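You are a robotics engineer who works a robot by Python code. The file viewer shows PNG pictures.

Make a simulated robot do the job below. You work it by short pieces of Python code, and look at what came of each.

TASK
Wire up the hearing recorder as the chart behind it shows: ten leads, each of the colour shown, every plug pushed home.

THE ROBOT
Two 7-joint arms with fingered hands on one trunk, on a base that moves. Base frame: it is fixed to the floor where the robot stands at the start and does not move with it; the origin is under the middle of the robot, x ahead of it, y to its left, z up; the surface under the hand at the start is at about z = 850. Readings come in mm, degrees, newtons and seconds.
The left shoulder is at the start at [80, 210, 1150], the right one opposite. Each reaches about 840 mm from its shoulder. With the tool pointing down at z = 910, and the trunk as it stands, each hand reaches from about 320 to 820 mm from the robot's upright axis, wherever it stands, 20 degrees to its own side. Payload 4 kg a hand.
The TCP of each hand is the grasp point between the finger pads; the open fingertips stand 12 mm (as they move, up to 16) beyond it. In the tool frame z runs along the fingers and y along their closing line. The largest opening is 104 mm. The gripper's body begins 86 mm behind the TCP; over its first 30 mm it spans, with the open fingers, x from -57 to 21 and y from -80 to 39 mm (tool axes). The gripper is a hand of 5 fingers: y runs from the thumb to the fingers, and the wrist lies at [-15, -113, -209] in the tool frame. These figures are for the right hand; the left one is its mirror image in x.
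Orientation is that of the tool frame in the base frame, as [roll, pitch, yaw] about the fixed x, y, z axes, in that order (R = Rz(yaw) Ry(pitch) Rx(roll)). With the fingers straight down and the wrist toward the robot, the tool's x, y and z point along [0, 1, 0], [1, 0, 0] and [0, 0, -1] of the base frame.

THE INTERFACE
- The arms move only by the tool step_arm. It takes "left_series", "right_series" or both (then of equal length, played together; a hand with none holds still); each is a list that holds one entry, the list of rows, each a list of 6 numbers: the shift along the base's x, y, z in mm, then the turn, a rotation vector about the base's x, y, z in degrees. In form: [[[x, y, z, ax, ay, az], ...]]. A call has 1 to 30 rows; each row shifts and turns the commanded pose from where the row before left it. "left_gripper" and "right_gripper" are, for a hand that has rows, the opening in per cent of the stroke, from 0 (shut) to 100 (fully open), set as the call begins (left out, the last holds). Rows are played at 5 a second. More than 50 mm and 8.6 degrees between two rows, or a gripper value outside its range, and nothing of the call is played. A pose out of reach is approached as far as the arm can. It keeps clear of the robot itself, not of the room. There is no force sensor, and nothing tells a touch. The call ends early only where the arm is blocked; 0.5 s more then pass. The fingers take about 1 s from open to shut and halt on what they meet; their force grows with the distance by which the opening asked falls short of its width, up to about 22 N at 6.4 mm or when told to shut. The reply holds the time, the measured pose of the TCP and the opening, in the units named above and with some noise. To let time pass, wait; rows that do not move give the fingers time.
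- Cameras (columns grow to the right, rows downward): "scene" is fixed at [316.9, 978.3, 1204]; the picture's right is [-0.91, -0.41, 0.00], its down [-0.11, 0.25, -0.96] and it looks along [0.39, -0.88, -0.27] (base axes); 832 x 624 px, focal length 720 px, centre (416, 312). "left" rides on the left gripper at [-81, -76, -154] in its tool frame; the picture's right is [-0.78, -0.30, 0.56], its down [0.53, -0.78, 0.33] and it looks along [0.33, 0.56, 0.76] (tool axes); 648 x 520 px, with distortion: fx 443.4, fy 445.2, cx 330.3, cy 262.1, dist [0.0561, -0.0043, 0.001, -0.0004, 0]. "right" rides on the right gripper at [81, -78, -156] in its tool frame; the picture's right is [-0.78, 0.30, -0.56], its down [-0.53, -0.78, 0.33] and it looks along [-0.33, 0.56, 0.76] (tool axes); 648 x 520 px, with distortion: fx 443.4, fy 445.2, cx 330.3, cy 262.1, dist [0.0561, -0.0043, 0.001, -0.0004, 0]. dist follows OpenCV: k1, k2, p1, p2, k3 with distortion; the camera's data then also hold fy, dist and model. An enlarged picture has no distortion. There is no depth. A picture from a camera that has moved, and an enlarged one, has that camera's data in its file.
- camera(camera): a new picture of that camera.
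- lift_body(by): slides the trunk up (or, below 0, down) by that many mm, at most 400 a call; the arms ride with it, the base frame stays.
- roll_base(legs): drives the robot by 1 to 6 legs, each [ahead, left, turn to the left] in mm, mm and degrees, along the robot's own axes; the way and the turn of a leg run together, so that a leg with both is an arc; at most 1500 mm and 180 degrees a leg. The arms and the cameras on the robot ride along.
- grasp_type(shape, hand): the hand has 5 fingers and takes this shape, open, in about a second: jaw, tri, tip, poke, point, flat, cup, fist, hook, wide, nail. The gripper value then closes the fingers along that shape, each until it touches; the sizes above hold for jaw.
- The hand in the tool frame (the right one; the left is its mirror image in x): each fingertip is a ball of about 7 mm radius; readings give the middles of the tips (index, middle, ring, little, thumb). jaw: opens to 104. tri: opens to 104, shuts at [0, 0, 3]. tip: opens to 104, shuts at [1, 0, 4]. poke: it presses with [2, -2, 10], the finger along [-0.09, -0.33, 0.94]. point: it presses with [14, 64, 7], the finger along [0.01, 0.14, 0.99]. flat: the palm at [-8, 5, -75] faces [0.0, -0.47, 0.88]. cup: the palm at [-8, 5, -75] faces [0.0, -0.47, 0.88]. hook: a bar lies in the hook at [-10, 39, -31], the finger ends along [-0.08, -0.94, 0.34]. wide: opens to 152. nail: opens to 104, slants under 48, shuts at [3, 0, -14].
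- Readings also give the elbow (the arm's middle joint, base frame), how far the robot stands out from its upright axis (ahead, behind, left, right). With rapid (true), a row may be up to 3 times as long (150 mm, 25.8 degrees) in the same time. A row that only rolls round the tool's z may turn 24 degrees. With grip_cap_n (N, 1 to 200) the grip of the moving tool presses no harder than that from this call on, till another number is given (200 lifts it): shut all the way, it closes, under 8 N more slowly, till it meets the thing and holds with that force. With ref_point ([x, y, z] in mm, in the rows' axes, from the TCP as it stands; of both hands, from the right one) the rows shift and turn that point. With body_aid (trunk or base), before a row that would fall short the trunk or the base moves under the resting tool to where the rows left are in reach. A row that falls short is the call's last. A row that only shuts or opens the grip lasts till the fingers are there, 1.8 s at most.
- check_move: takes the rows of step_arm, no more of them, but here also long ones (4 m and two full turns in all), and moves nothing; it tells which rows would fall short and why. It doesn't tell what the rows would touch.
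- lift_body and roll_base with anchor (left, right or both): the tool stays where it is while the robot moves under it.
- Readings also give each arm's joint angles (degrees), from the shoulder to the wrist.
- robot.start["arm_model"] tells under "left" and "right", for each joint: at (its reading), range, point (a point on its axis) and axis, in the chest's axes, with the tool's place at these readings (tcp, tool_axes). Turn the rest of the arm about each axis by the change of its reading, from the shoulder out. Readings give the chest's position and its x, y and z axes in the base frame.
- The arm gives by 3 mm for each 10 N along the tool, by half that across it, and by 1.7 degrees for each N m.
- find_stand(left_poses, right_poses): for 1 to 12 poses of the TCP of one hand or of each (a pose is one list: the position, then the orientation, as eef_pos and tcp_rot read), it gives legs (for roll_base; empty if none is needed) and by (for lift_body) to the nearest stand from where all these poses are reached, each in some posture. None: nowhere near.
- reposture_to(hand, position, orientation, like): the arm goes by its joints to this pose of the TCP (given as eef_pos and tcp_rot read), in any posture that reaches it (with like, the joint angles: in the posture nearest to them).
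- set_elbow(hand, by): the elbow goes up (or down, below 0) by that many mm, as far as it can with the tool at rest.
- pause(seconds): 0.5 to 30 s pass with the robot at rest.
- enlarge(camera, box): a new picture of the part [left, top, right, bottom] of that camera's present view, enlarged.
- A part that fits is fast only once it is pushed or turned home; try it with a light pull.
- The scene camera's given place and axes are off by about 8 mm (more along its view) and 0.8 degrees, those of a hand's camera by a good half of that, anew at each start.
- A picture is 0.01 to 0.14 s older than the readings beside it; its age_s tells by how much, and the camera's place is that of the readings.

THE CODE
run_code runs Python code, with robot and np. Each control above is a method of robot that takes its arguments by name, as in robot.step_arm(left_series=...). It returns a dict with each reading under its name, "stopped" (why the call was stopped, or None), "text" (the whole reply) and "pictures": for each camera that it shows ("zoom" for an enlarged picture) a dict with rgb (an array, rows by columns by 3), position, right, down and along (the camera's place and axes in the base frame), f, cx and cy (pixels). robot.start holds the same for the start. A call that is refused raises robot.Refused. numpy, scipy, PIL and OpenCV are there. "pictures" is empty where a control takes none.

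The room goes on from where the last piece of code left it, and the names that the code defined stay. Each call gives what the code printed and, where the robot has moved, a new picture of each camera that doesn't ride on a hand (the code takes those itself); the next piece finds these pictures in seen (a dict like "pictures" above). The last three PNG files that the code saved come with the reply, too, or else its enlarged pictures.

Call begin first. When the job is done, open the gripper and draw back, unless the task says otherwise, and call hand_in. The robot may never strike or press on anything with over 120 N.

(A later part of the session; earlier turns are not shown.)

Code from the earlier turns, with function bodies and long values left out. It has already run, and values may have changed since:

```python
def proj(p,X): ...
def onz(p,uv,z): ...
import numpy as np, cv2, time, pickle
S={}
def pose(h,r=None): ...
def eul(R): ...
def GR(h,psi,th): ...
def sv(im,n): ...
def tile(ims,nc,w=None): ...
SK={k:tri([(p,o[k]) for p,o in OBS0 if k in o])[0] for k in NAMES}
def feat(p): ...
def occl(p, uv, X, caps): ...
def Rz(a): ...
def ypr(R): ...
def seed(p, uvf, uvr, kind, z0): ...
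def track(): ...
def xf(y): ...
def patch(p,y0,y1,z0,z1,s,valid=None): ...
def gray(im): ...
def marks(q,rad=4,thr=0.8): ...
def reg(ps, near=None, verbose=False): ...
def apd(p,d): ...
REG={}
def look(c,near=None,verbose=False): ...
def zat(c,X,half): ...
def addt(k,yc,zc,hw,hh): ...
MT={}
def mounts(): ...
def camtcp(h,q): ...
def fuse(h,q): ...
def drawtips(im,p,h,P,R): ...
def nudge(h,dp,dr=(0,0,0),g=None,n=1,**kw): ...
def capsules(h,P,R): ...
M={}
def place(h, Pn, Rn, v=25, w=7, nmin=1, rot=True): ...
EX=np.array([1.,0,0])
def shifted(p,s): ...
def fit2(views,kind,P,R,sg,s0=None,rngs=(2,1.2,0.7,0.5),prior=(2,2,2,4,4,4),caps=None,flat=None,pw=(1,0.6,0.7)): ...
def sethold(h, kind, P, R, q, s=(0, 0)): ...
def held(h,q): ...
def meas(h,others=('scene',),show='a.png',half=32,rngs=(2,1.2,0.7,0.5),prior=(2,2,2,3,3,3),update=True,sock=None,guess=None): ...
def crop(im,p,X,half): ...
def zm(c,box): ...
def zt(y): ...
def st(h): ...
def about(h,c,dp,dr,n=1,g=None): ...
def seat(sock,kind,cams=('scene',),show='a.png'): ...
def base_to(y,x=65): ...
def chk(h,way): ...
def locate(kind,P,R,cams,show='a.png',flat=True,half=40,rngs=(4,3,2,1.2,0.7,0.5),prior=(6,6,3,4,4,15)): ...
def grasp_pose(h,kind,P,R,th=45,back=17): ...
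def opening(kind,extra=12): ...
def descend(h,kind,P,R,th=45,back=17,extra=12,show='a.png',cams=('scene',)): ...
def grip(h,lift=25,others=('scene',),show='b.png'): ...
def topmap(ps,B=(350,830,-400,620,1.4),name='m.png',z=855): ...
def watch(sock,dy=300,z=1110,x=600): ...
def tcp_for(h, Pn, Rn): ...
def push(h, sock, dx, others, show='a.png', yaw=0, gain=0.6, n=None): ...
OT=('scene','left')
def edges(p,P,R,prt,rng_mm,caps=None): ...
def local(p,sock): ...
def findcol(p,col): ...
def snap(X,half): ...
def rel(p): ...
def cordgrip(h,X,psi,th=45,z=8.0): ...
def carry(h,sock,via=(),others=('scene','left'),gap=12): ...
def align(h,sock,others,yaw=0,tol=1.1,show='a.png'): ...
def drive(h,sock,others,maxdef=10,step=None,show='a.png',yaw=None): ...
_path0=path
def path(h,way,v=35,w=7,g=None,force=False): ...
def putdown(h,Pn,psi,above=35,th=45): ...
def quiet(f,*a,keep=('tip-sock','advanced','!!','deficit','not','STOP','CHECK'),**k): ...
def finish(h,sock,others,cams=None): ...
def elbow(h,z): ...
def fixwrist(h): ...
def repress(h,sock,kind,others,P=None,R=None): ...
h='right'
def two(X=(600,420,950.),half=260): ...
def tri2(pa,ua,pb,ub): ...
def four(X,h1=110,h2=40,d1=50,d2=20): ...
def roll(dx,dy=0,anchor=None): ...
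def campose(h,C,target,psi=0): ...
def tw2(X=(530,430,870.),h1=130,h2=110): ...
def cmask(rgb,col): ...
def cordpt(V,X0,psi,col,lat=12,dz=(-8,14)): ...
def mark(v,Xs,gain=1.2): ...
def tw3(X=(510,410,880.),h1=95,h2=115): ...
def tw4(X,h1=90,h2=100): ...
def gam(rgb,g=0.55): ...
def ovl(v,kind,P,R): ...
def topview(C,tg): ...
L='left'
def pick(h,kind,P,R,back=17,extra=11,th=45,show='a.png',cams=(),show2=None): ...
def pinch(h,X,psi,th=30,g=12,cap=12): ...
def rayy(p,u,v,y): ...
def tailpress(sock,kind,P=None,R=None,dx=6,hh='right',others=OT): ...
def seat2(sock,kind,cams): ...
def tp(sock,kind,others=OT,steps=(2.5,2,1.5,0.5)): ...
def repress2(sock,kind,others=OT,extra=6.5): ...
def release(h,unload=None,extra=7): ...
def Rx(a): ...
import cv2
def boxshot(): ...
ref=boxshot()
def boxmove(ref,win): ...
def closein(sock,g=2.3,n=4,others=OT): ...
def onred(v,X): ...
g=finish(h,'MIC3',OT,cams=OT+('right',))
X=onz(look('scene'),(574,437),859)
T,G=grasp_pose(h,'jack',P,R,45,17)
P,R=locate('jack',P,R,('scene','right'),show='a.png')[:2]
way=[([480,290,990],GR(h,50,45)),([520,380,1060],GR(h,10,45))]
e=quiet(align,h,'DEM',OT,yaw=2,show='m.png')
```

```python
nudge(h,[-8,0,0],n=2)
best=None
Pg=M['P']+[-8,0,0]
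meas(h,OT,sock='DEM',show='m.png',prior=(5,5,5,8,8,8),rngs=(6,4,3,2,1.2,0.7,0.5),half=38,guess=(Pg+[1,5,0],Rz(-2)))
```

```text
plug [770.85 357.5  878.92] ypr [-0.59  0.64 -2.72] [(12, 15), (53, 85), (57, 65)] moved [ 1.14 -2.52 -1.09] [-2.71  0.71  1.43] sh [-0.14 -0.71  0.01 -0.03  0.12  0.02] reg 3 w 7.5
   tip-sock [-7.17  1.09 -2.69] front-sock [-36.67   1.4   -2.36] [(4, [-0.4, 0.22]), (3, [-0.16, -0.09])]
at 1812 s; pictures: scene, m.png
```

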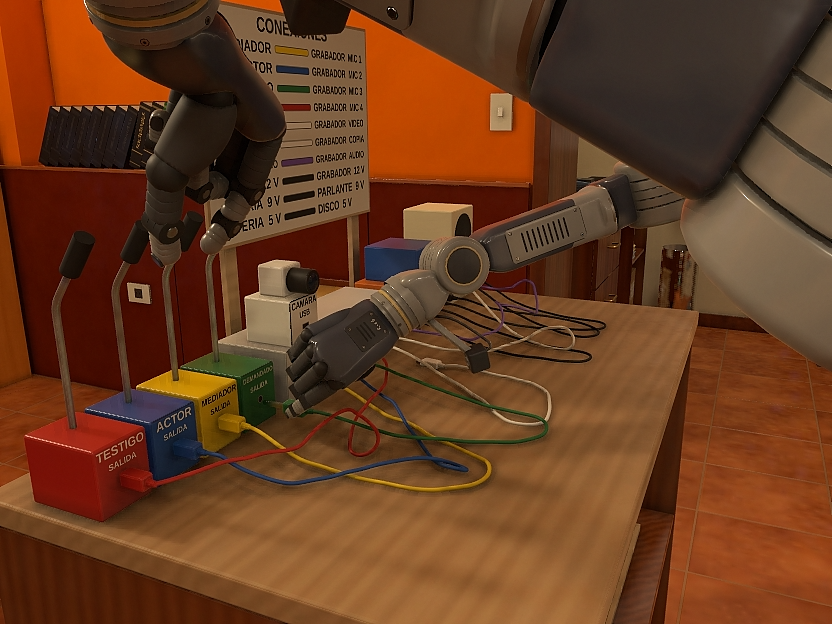

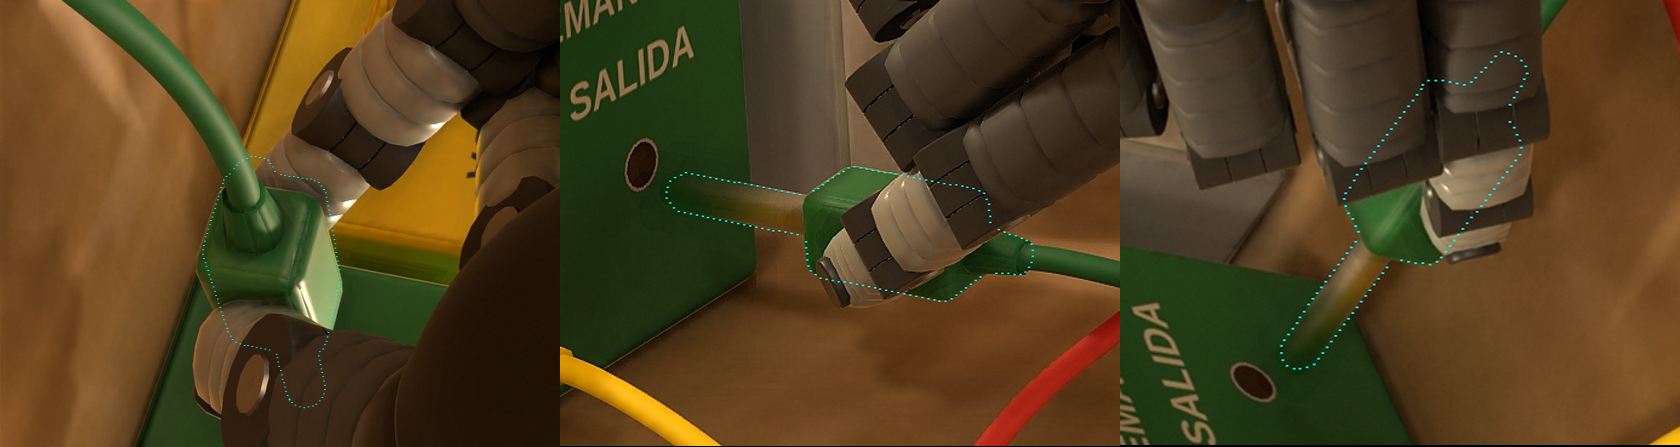

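```python
q=look('right',SK['DEM'],verbose=True); print(REG if 'REG' in globals() else None); print(pose(h)[0], fuse(h,q)[0])
```

```text
reg right [-0.81 -0.41  0.08  0.05 -0.11 -0.04] ['lTES', 't0TES', 't1TES'] 0.17
{'left': (array([ 0.54,  0.25,  0.14, -0.11,  0.07, -0.08]), 16, 0.24193214291104373), 'right': (array([-0.81, -0.41,  0.08,  0.05, -0.11, -0.04]), 3, 0.16523576696890926)}
[751.3 356.9 883.8] [751.73 357.78 882.01]
at 1812 s; pictures: none, as the robot has not moved
```

```python
d=M['P']-np.array([317,978,1204.]); d/=np.linalg.norm(d)
meas(h,OT,sock='DEM',show='m.png',prior=(4,4,4,6,6,6),rngs=(3,2,1.2,0.7,0.5),half=38,guess=(M['P']+3.5*d,Rz(1)))
```

```text
plug [771.35 357.04 878.73] ypr [ 2.09 -0.84  0.09] [(29, 29), (77, 104), (53, 67)] moved [-1.41  2.14  1.18] [ 0.12 -0.84  1.09] sh [ 0.51 -0.13 -0.05 -0.13  0.19  0.01] reg 3 w 7.5
   tip-sock [-6.7   2.01 -2.11] front-sock [-36.18   0.93  -2.54] [(3, [-0.4, 0.23]), (3, [-0.15, -0.09])]
at 1812 s; pictures: m.png
```

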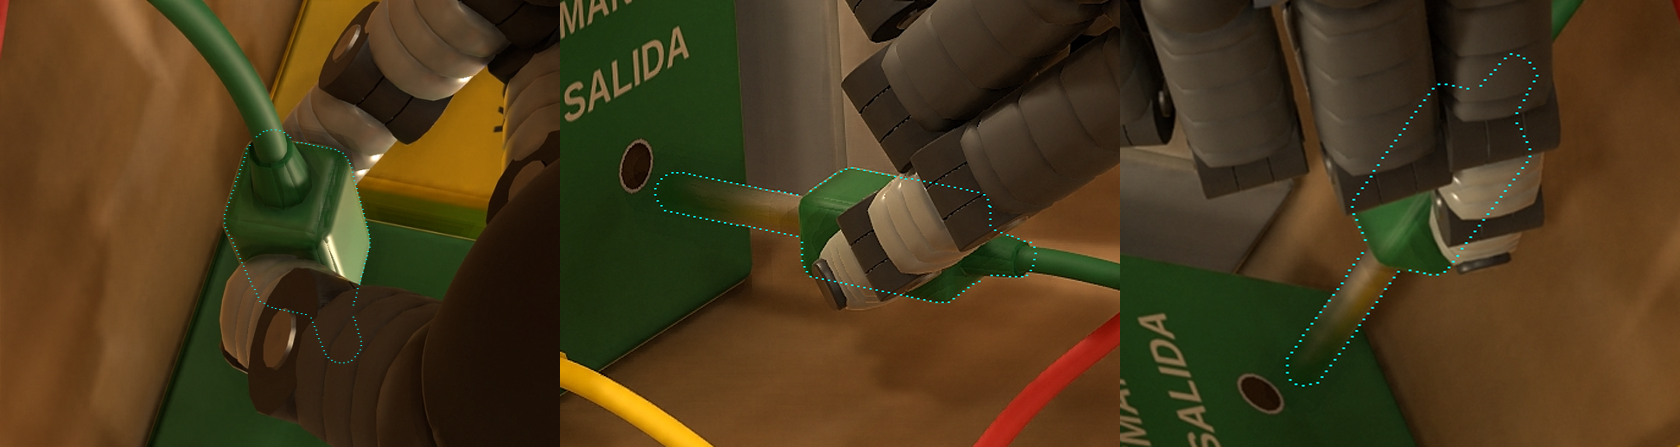

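```python
nudge(h,[1.5,-1.6,1.8],n=2); quiet(meas,h,OT,sock='DEM',show='m.png',rngs=(3,2,1.2,0.7,0.5))
closein('DEM',n=2)
```

```text
ypr [ 2.44 -1.02  1.38] [(35, 37), (90, 104), (61, 69)] w 7.5 tip-sock [-5.27  0.59 -0.91] front-sock [-34.74  -0.66  -1.44]
ypr [ 2.27 -0.93  2.15] [(34, 39), (89, 100), (64, 68)] w 7.5 tip-sock [-2.81  0.63 -0.35] front-sock [-32.28  -0.54  -0.83]
at 1813 s; pictures: scene, m.png
```

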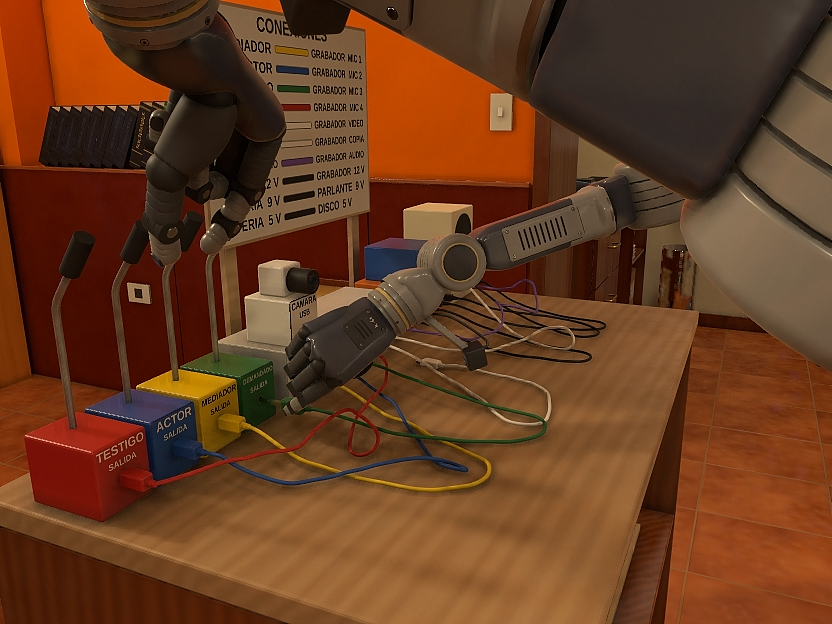

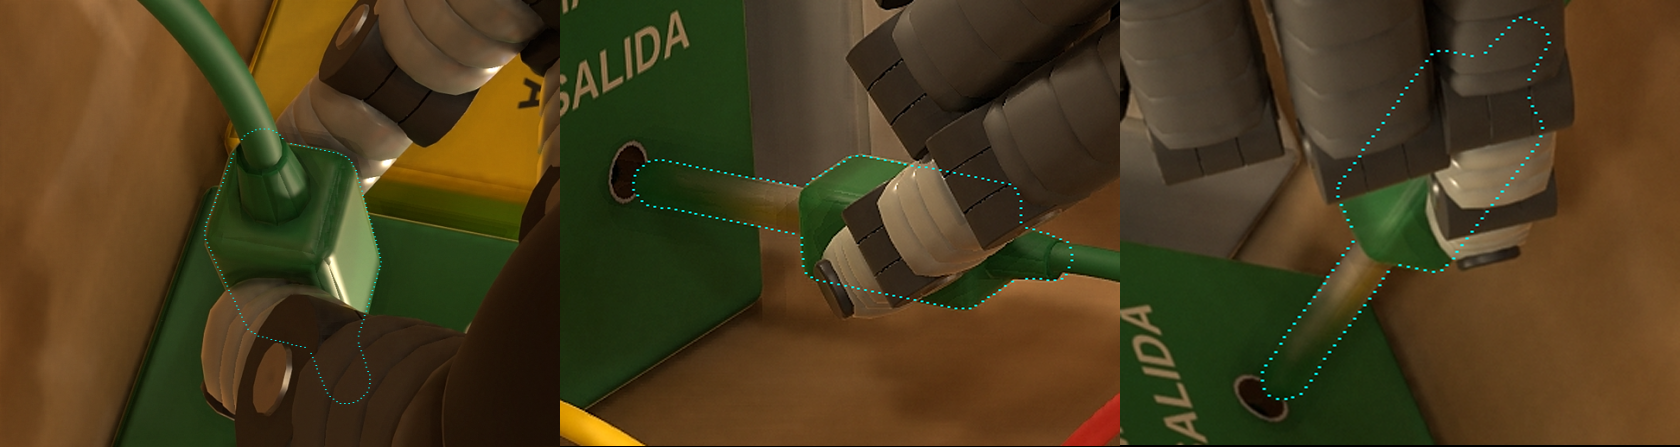

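```python
try: g=finish(h,'DEM',OT,cams=OT+('right',)); print(g)
finally: print('box',boxmove(ref,(500,20,660,120)))
```

```text
ypr [ 1.92 -0.5   0.75] [(29, 35), (82, 87), (49, 55)] w 7.5 tip-sock [5.02 0.17 0.24] front-sock [-24.46  -0.82  -0.02] advanced 7.8 of 7.0, deficit 0.0
ypr [ 1.12 -1.16  1.55] [(26, 33), (62, 64), (19, 32)] w 7.3 tip-sock [10.33  0.04  0.07] front-sock [-19.16  -0.54  -0.53] advanced 5.3 of 7.0, deficit 1.7
ypr [ 1.87 -0.11 -5.39] [(35, 40), (54, 60), (20, 20)] w 7.4 tip-sock [17.12  0.69  0.35] front-sock [-12.36  -0.28   0.29] advanced 6.8 of 7.0, deficit 1.9
ypr [ 0.06 -0.71  1.49] [(37, 41), (53, 55), (26, 33)] w 6.6 tip-sock [19.04  0.32  0.27] front-sock [-10.46   0.29  -0.09] advanced 1.9 of 7.0, deficit 7.0
ypr [ 0.68 -0.91  2.21] [(32, 39), (47, 48), (19, 30)] w 6.6 tip-sock [22.27  0.46  0.27] front-sock [-7.22  0.11 -0.2 ] advanced 3.2 of 3.0, deficit 6.8
ypr [ 0.28 -0.48  1.15] [(37, 41), (40, 43), (14, 19)] w 6.6 tip-sock [26.51  0.06  0.32] front-sock [-2.98 -0.09  0.07] advanced 4.2 of 3.0, deficit 5.5
ypr [ 1.45 -0.44 -0.75] [(31, 40), (37, 42), (11, 14)] w 6.6 tip-sock [29.65  0.74  0.28] front-sock [ 0.16 -0.    0.05] advanced 3.1 of 4.5, deficit 6.9
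ypr [ 1.56 -0.33 -0.66] [(36, 39), (37, 43), (15, 23)] w 6.6 tip-sock [29.82  0.87  0.02] front-sock [ 0.33  0.06 -0.15] advanced 0.2 of 2.0, deficit 8.7
DEM front-sock [-0.21 -0.17  0.16] [-0.69  0.48 -2.77] [(81, 96), (79, 98), (69, 84)] [(5, [-0.39, 0.19]), (3, [-0.14, -0.2]), (1, [-0.0, -0.0])]
[-0.21 -0.17  0.16]
box [ 0.18 -0.11]
at 1824 s; pictures: scene, b.png, a.png
```

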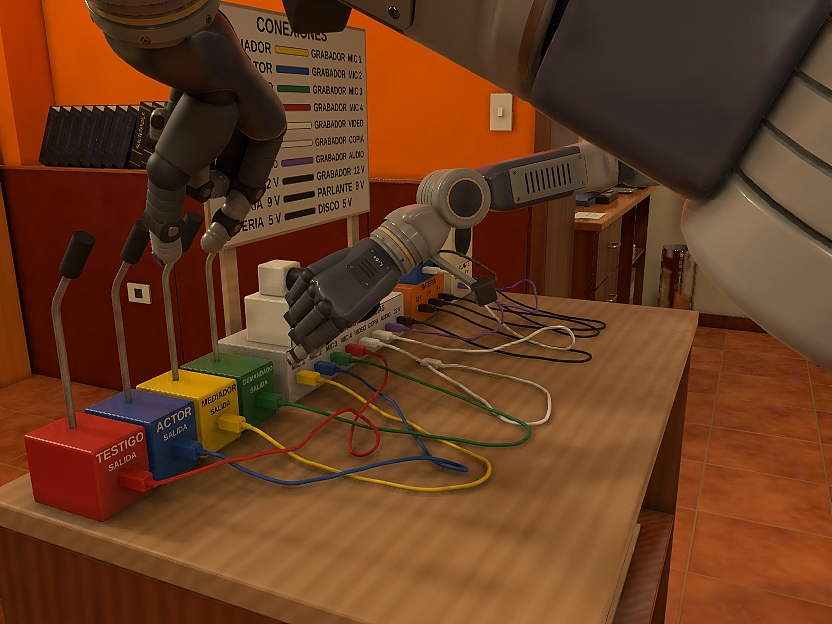

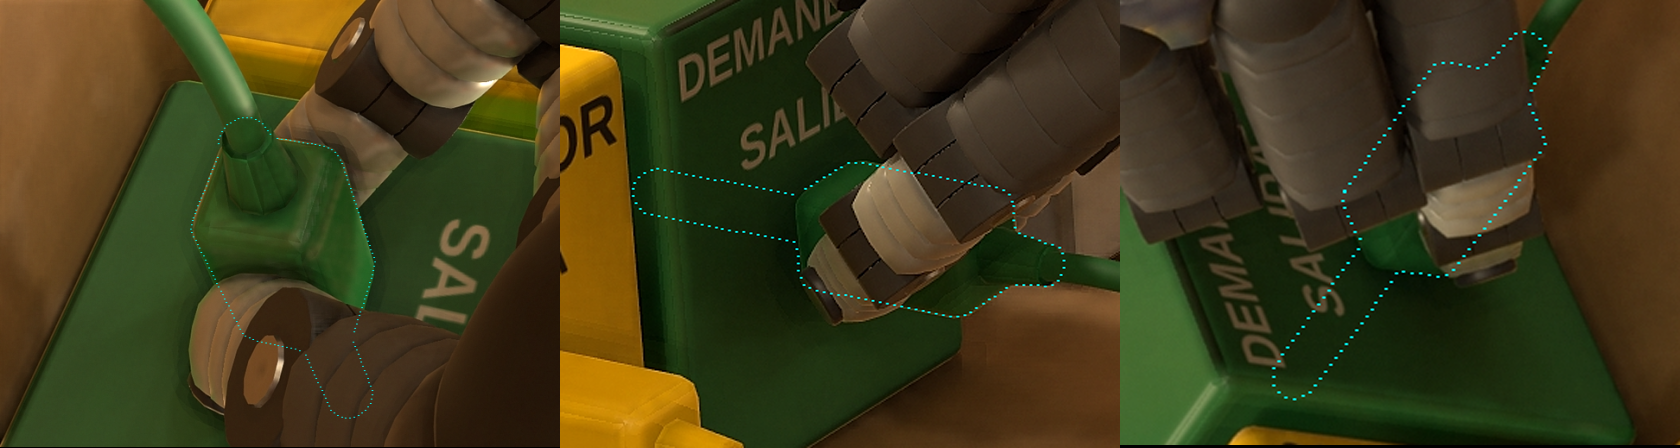

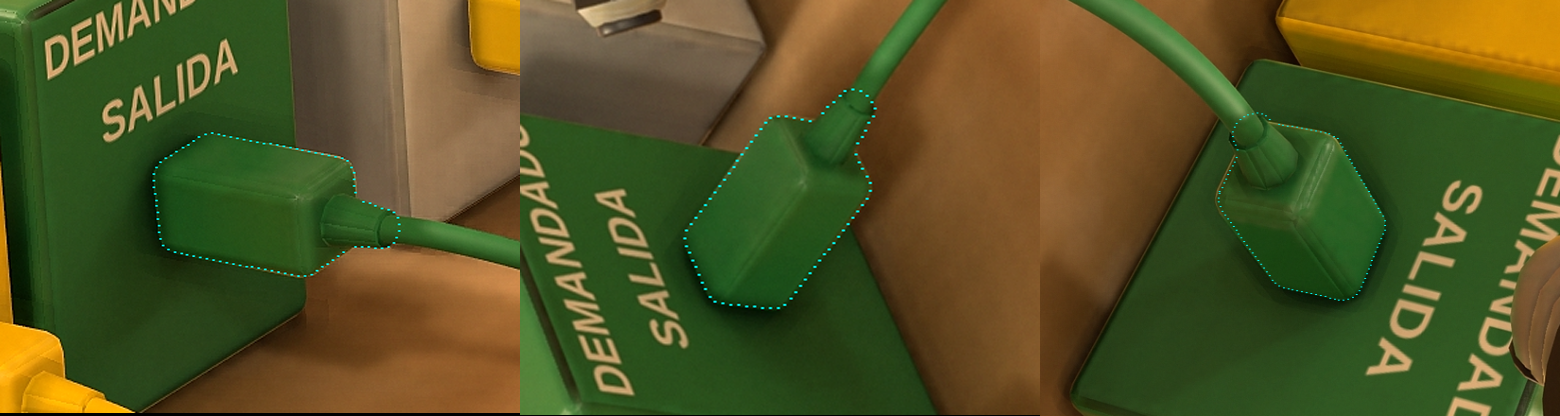

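```python
path(h,[([660,280,1020],GR(h,0,45))])
base_to(250,60)
watch('CAM')
path(h,[([670,110,965],GR(h,0,45))],g=25)
look('right'); look('left'); look('scene')
X0=np.array([805,255,980.]); V=[zat(c,X0,55) for c in ('scene','left','right')]
pts=[np.array([x,255+17*np.cos(a),1000+17*np.sin(a)]) for x in (808,) for a in np.linspace(0,6.28,24)]
sv(tile([mark(v,pts+[SK['CAM']],gain=1.5) for v in V],3,560),'b.png')
P,R=locate('usb',np.array([718,97,856.]),Rz(-3),('scene','right','left'),show='a.png',prior=(8,8,2,4,4,20),rngs=(8,6,4,3,2,1.2,0.7,0.5))[:2]
sv(gam(look('left')['rgb'],0.8),'m.png')
```

```text
right at [ 658.7  279.9 1019.1] err [-1.3 -0.1 -0.9] [-0.   0.1 -0. ] elbow [376.8, -90.0, 1234.6] q [  34.   98. -100.   92.   79.  -25.  -36.]
base [62.0, 251.7, 0.1] None
left at [ 599.8  554.5 1111. ] err [-0.2  -0.54  1.  ] [-0.   0.1  0.2] elbow [257.9, 738.0, 1183.6] q [ 64.  90. -65.  76. -64.  84.  98.]
right at [670.1 108.9 966.2] err [ 0.1 -1.1  1.2] [0.07 0.2  0.17] elbow [313.9, -205.2, 1168.3] q [ 52.  85. -98.  90. 100. -27. -77.]
plug [718.56  91.78 855.37] [-9.31  0.31  2.18] [(78, 98), (84, 93), (86, 106)] sh [-0.05 -0.04 -1.26  0.29  0.1  -0.72] above table -0.75
at 1829 s; pictures: scene, b.png, a.png, m.png
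```

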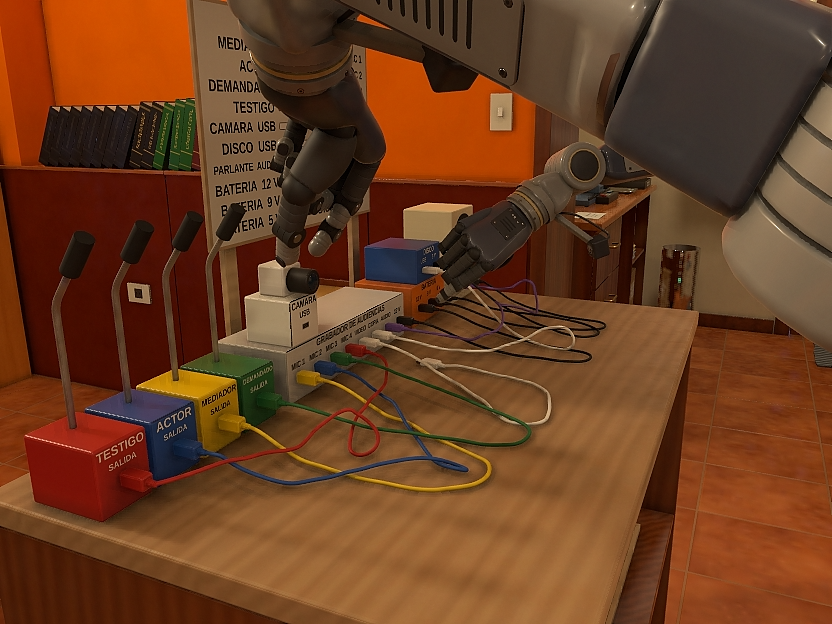

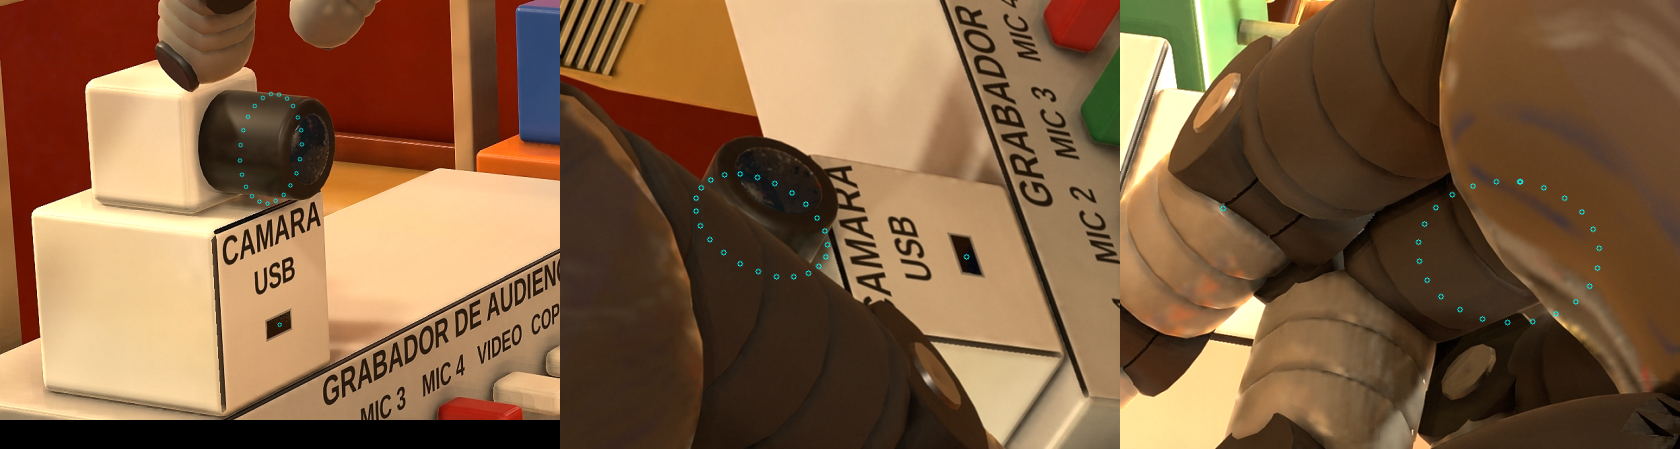

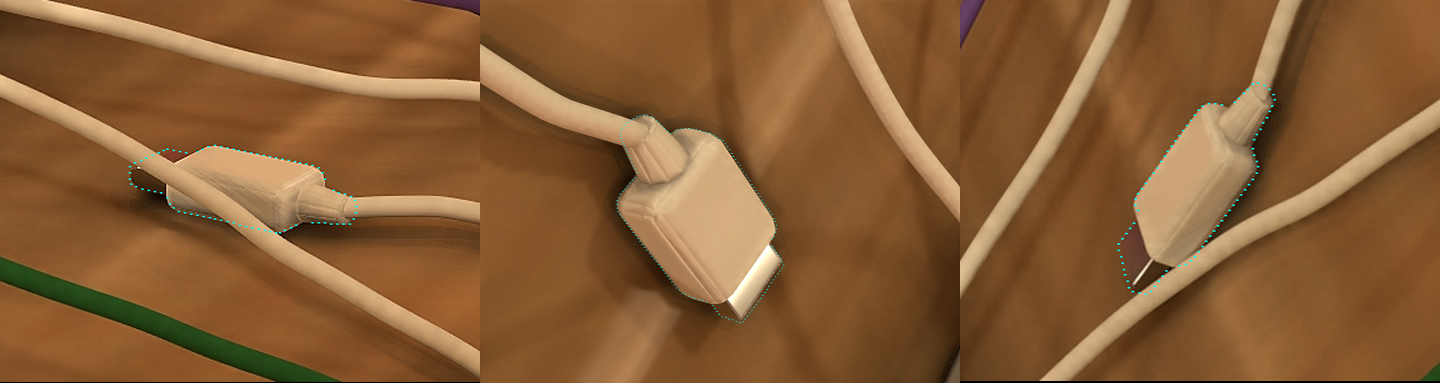

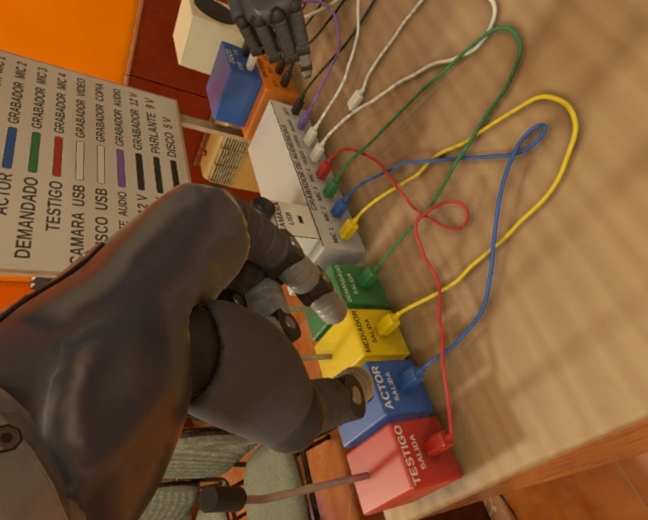

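```python
PW,RW=P.copy(),R.copy()
Q=Rz(20)@Rx(10)
T0=np.array([650,110,1030.]); path(h,[(T0,Q@GR(h,0,45))],g=12)
q=look(h,T0); Pt,Rt=fuse(h,q); look('scene')
v=zat('scene',Pt+[-10,0,45],75)
im=gam(v['rgb'],0.6).copy()
for th,back,col in ((45,17,(255,0,0)),(52,21,(0,255,0)),(58,21,(0,255,255))):
    G=GR(h,0,th); Tc=SK['CAM']-EX*back-G[:,2]*3.4+EX*5
    pts=[[795,255,986],[795,255,1016],[830,255,1016],[830,255,986],[795,255,986]]
    for poly in (pts,[[808,255,915],[808,255,980]]):
        uv=np.array([np.ravel(proj(v,Pt+Rt@(G.T@(np.array(p,float)-Tc)))) for p in poly]).round().astype(np.int32)
        cv2.polylines(im,[uv],False,col,1)
sv(im,'a.png')
```

```text
right at [ 648.2  112.9 1029.6] err [-1.8  2.9 -0.4] [ 0.13 -0.35 -0.08] elbow [298.9, -204.3, 1114.5] q [  53.   76.  -79.   80.  125.  -57. -110.]
at 1830 s; pictures: scene, a.png
```

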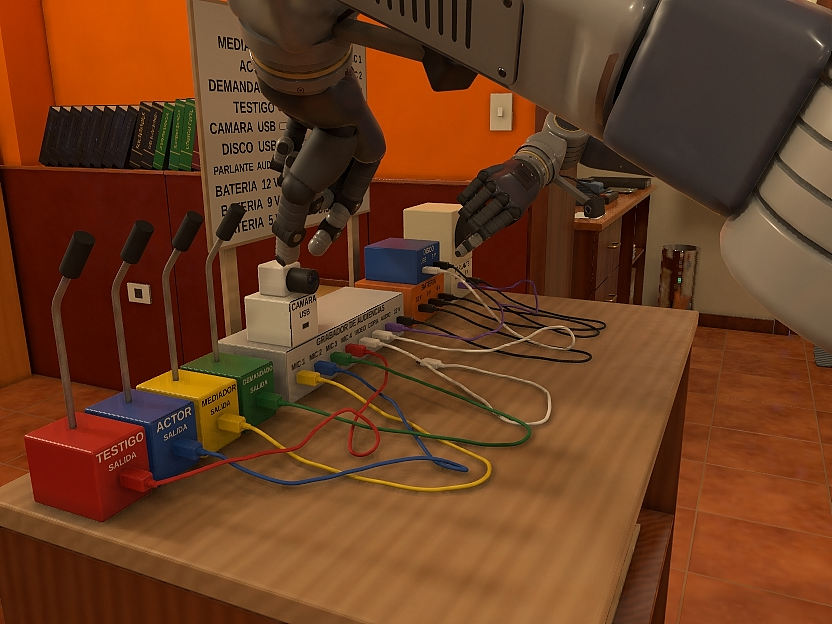

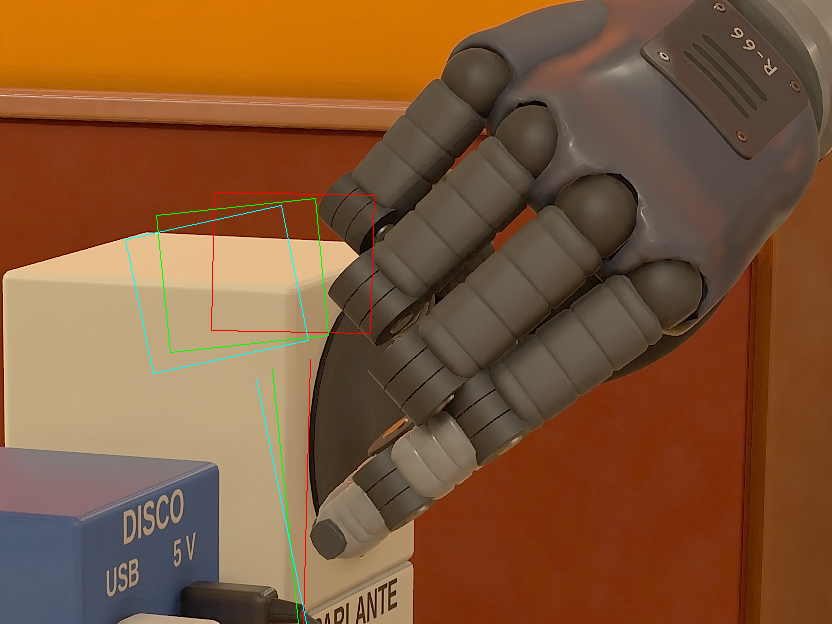

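```python
path(h,[([660,100,1000],GR(h,-9,55))])
q=look(h,pose(h)[0]); C=np.array(q['position']); print(C,pose(h)[0])
look('scene'); v=zat('scene',C,60)
im=gam(v['rgb'],0.6).copy()
for dz in (0,-10,-20,-30):
    uv=np.array([np.ravel(proj(v,C+[dx,0,dz])) for dx in (-25,25)]).round().astype(np.int32); cv2.polylines(im,[uv],False,(0,255,255),1)
sv(im,'a.png')
T,G=grasp_pose(h,'usb',PW,RW,55,21); print(T,T+G@MT[h][0])
```

```text
right at [663.2  97.5 999.3] err [ 3.2 -2.5 -0.7] [-0.1   0.12  0.04] elbow [293.4, -220.7, 1164.4] q [ 56.  87. -97. 103.  56. -25. -34.]
[ 485.32   54.1  1021.66] [663.2  97.5 999.3]
[695.46  97.9  859.6 ] [518.05  53.19 882.25]
at 1832 s; pictures: scene, a.png
```

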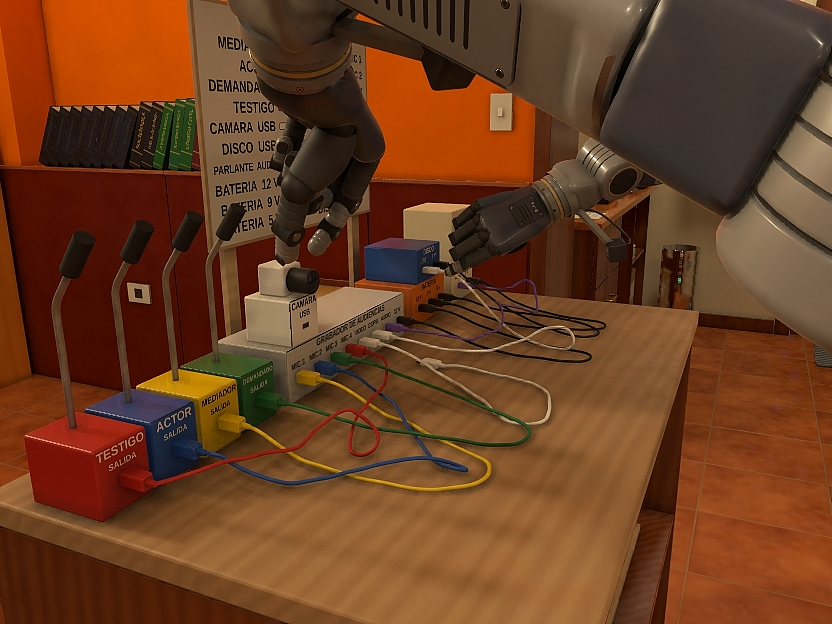

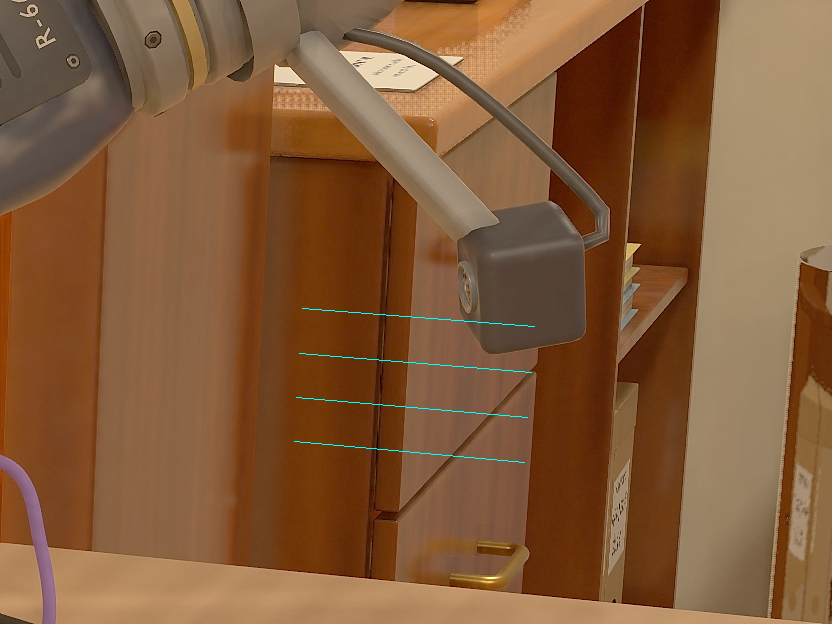

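```python
def path(h,way,v=35,w=7,g=None,force=False):
    for p,R in way:
        c=np.asarray(p,float)+R@MT[h][0]
        if c[0]>350 and c[2]<875: raise RuntimeError('camera pod too low %s'%c)
        if c[0]>770 and c[2]<1130: raise RuntimeError('camera pod near devices %s'%c)
    r=_path0(h,way,v,w,g,force); e=S[h+'_elbow']
    if e[2]<985 and e[0]>250: print('!! elbow low',e)
    return r
T,G=grasp_pose(h,'usb',PW,RW,56,21); path(h,[(T+[0,0,60],G)],g=opening('usb',8))
descend(h,'usb',PW,RW,th=56,back=21,extra=8,cams=OT,show='a.png')
print(S['right_elbow'])
```

```text
right at [695.2  98.6 917.8] err [-0.23  0.7  -1.8 ] [ 0.06 -0.01 -0.01] elbow [305.0, -199.4, 1098.0] q [  52.   74. -101.   91.   46.  -18.  -37.]
right at [695.4  97.7 880.7] err [-0.03 -0.2   1.1 ] [-0.03 -0.2  -0.09] elbow [299.1, -192.2, 1067.5] q [  52.   69. -103.   88.   41.  -15.  -38.]
at grasp err [0.01 0.76 0.19] [ 0.08  0.13 -0.01] 7
[296.9, -189.1, 1055.1]
at 1835 s; pictures: scene, a.png
```

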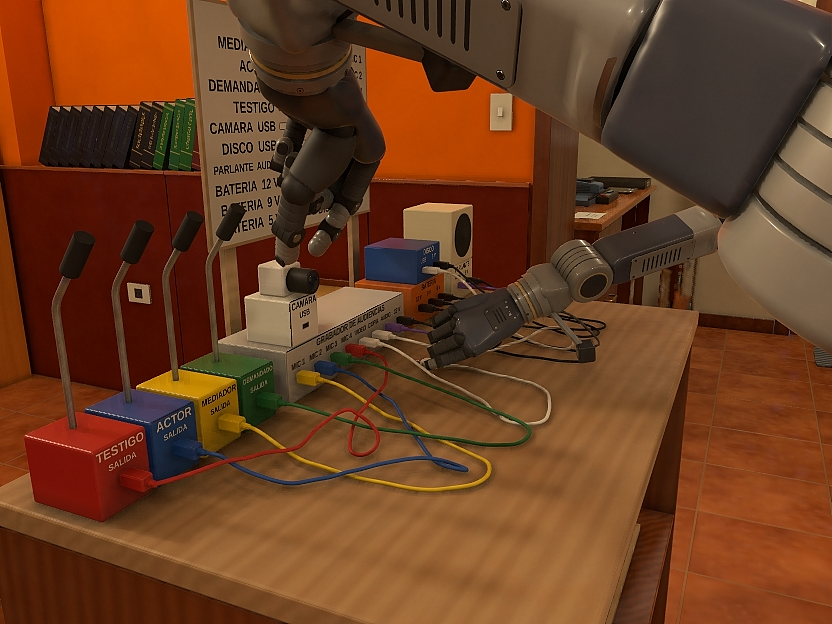

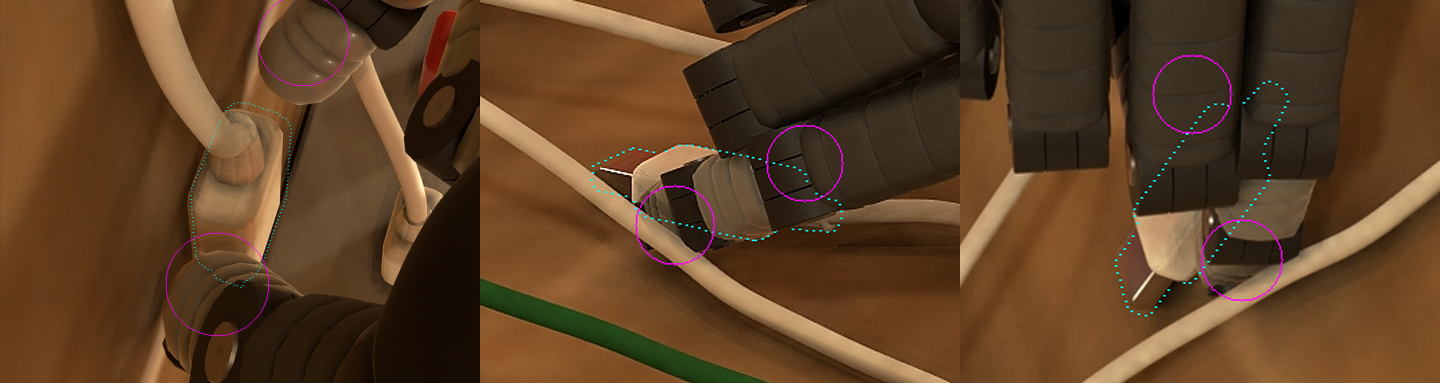

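```python
quiet(grip,h,others=(),show=None)
path(h,[([690,110,960],GR(h,-5,56)),([680,200,990],GR(h,0,56))],v=18)
meas(h,OT,show='m.png',prior=(3,3,3,6,6,6),rngs=(3,2,1.2,0.7,0.5))
T,G=tcp_for(h,SK['CAM'],np.eye(3)); print(T,eul(G),T-SK['CAM'])
```

```text
ypr [-11.64   1.53   1.8 ] [(20, 20)] w 11.3
right at [680.9 199.9 989.5] err [ 0.9 -0.1 -0.5] [-0.11 -0.4   0.03] elbow [358.7, -168.8, 1158.3] q [ 41.  86. -98.  95.  54. -22. -32.]
plug [705.   198.45 983.19] ypr [-0.02  0.66 -0.71] [(18, 18), (38, 39), (41, 46)] moved [0.02 0.07 1.37] [-2.4  -0.41  2.21] sh [-0.43 -0.46 -0.41  0.34 -0.36 -0.49] reg 18 w 11.3
[783.73 257.97 947.66] [178.82  56.89 179.02] [-24.19   2.93   4.26]
at 1840 s; pictures: scene, m.png
```

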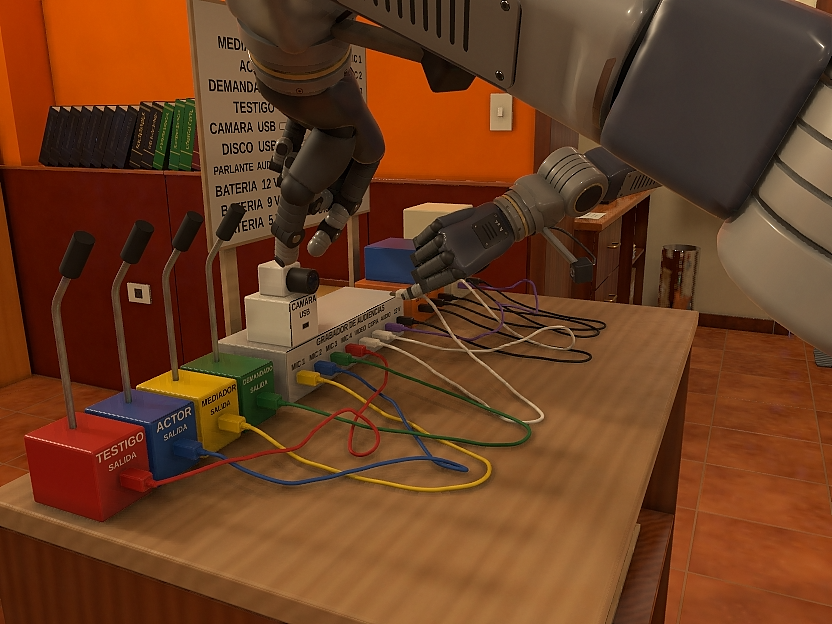

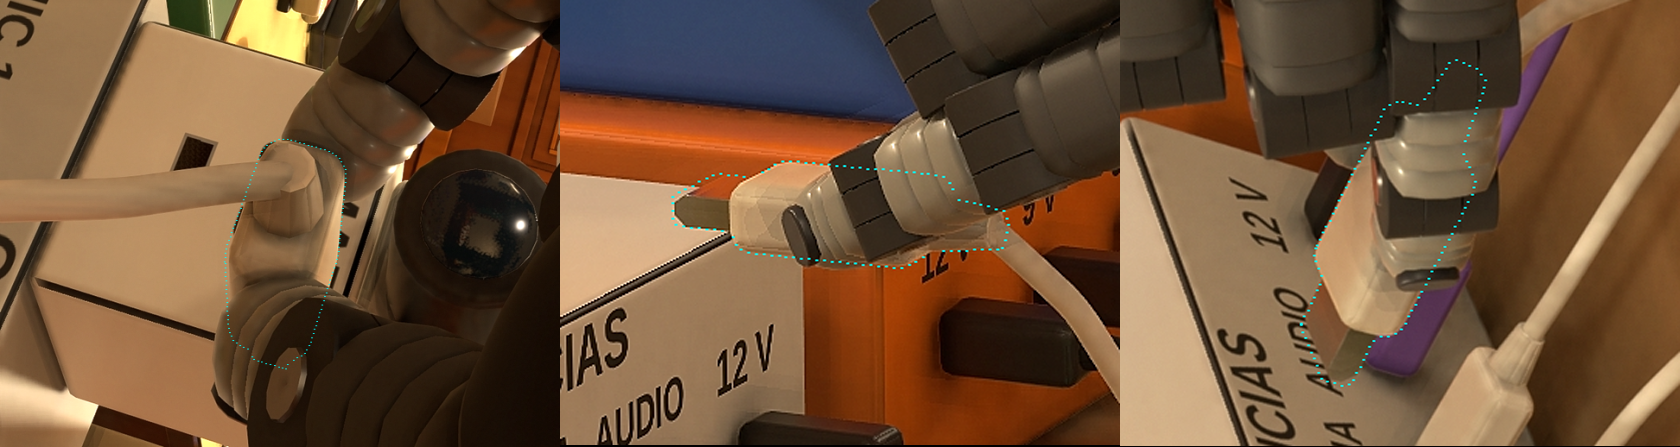

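```python
CB=[235,240,345,350]
camref=robot.enlarge(camera='scene',box=CB)['pictures']['zoom']['rgb']
carry(h,'CAM')
e=quiet(align,h,'CAM',OT,yaw=2,show='m.png'); print(e, S['right_tcp_rot'])
closein('CAM')
look('scene'); v=zat('scene',SK['CAM']+[-10,0,35],60); sv(gam(v['rgb'],0.7),'a.png')
```

```text
right at [762.9 260.6 946.9] err [ 0.77  2.63 -0.76] [-0.15  0.39  0.14] elbow [416.1, -84.3, 1157.6] q [  21.   84. -104.   68.   62.  -11.  -38.]
ypr [ 1.16  0.62 -4.94] [(23, 24), (32, 40), (19, 24)] w 11.3 tip-sock [-11.89   3.82  -2.37] front-sock [-21.49   3.63  -2.26]
ypr [-0.23  1.25  3.49] [(18, 18), (28, 45), (25, 27)] w 11.3 tip-sock [-7.77 -3.49 -1.23] front-sock [-17.37  -3.45  -1.02]
ypr [1.65 0.28 0.19] [(19, 19), (23, 34), (24, 37)] w 11.3 tip-sock [-1.97  0.28  0.29] front-sock [-11.56   0.01   0.33]
[-1.97  0.28  0.29] [176.1, 58.1, 179.9]
at 1844 s; pictures: scene, m.png, a.png
```

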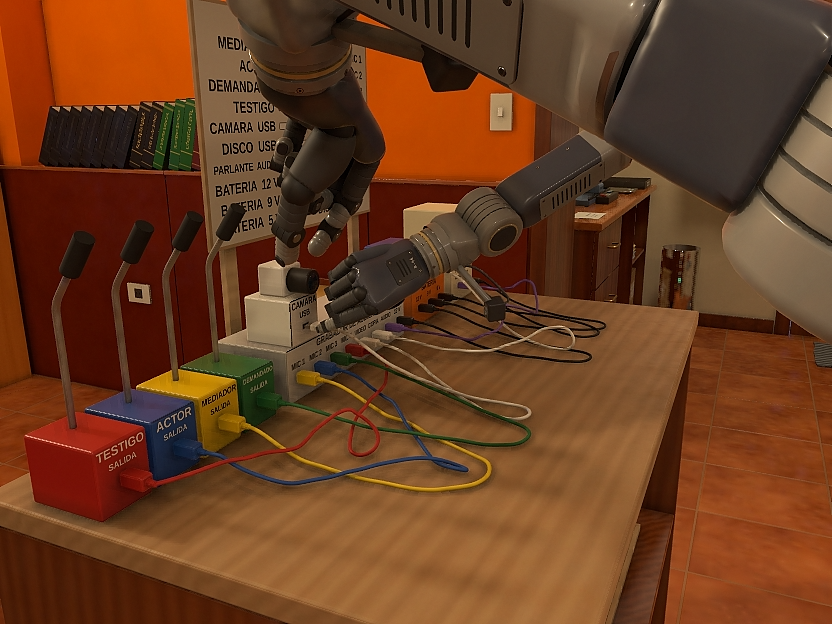

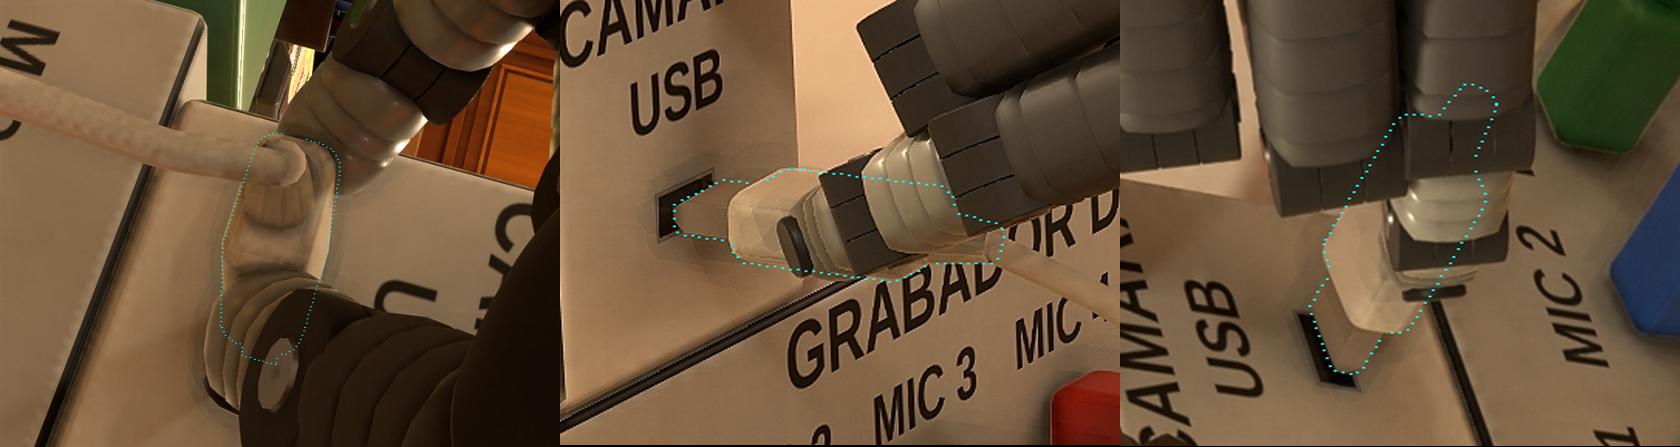

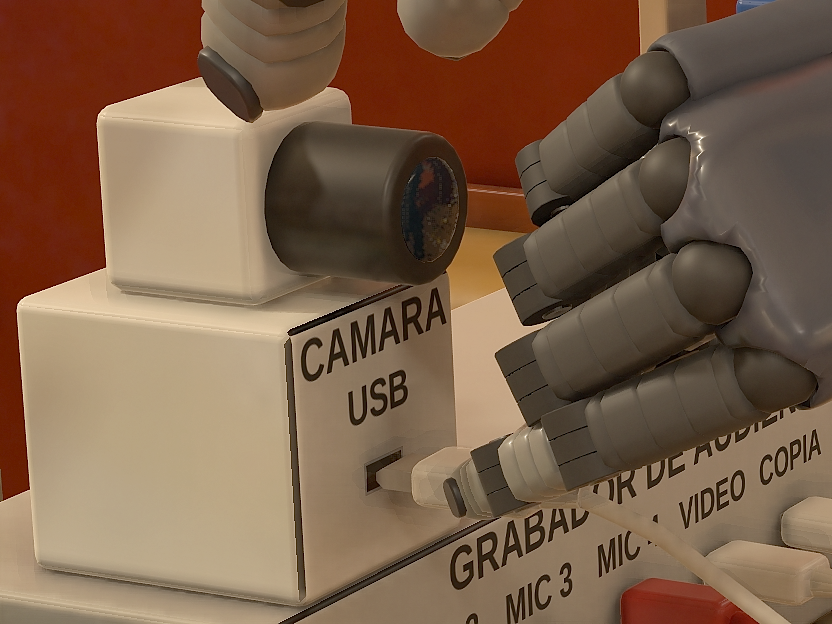

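```python
def cammove():
    b=robot.enlarge(camera='scene',box=CB)['pictures']['zoom']['rgb']
    f=lambda im: cv2.cvtColor(im,cv2.COLOR_RGB2GRAY).astype(np.float32)[260:580,20:340]
    return np.round(cv2.phaseCorrelate(f(camref),f(b),cv2.createHanningWindow((320,320),cv2.CV_32F))[0],2)
print(camref.shape)
for i in range(2):
    quiet(push,h,'CAM',4.5,OT,show='b.png',yaw=1.5); print('cam',cammove())
```

```text
(624, 832, 3)
ypr [1.98 0.73 1.13] [(23, 25), (30, 35), (23, 24)] w 11.3 tip-sock [ 0.93  1.04 -0.08] front-sock [-8.66  0.7   0.04] advanced 2.9 of 4.5, deficit 1.6
cam [0.01 0.01]
ypr [ 2.2  -0.62  3.23] [(12, 18), (25, 28), (19, 22)] w 11.4 tip-sock [2.79 0.56 0.22] front-sock [-6.8   0.19  0.11] advanced 1.9 of 4.5, deficit 4.2
cam [-0.01 -0.  ]
at 1846 s; pictures: scene, b.png
```

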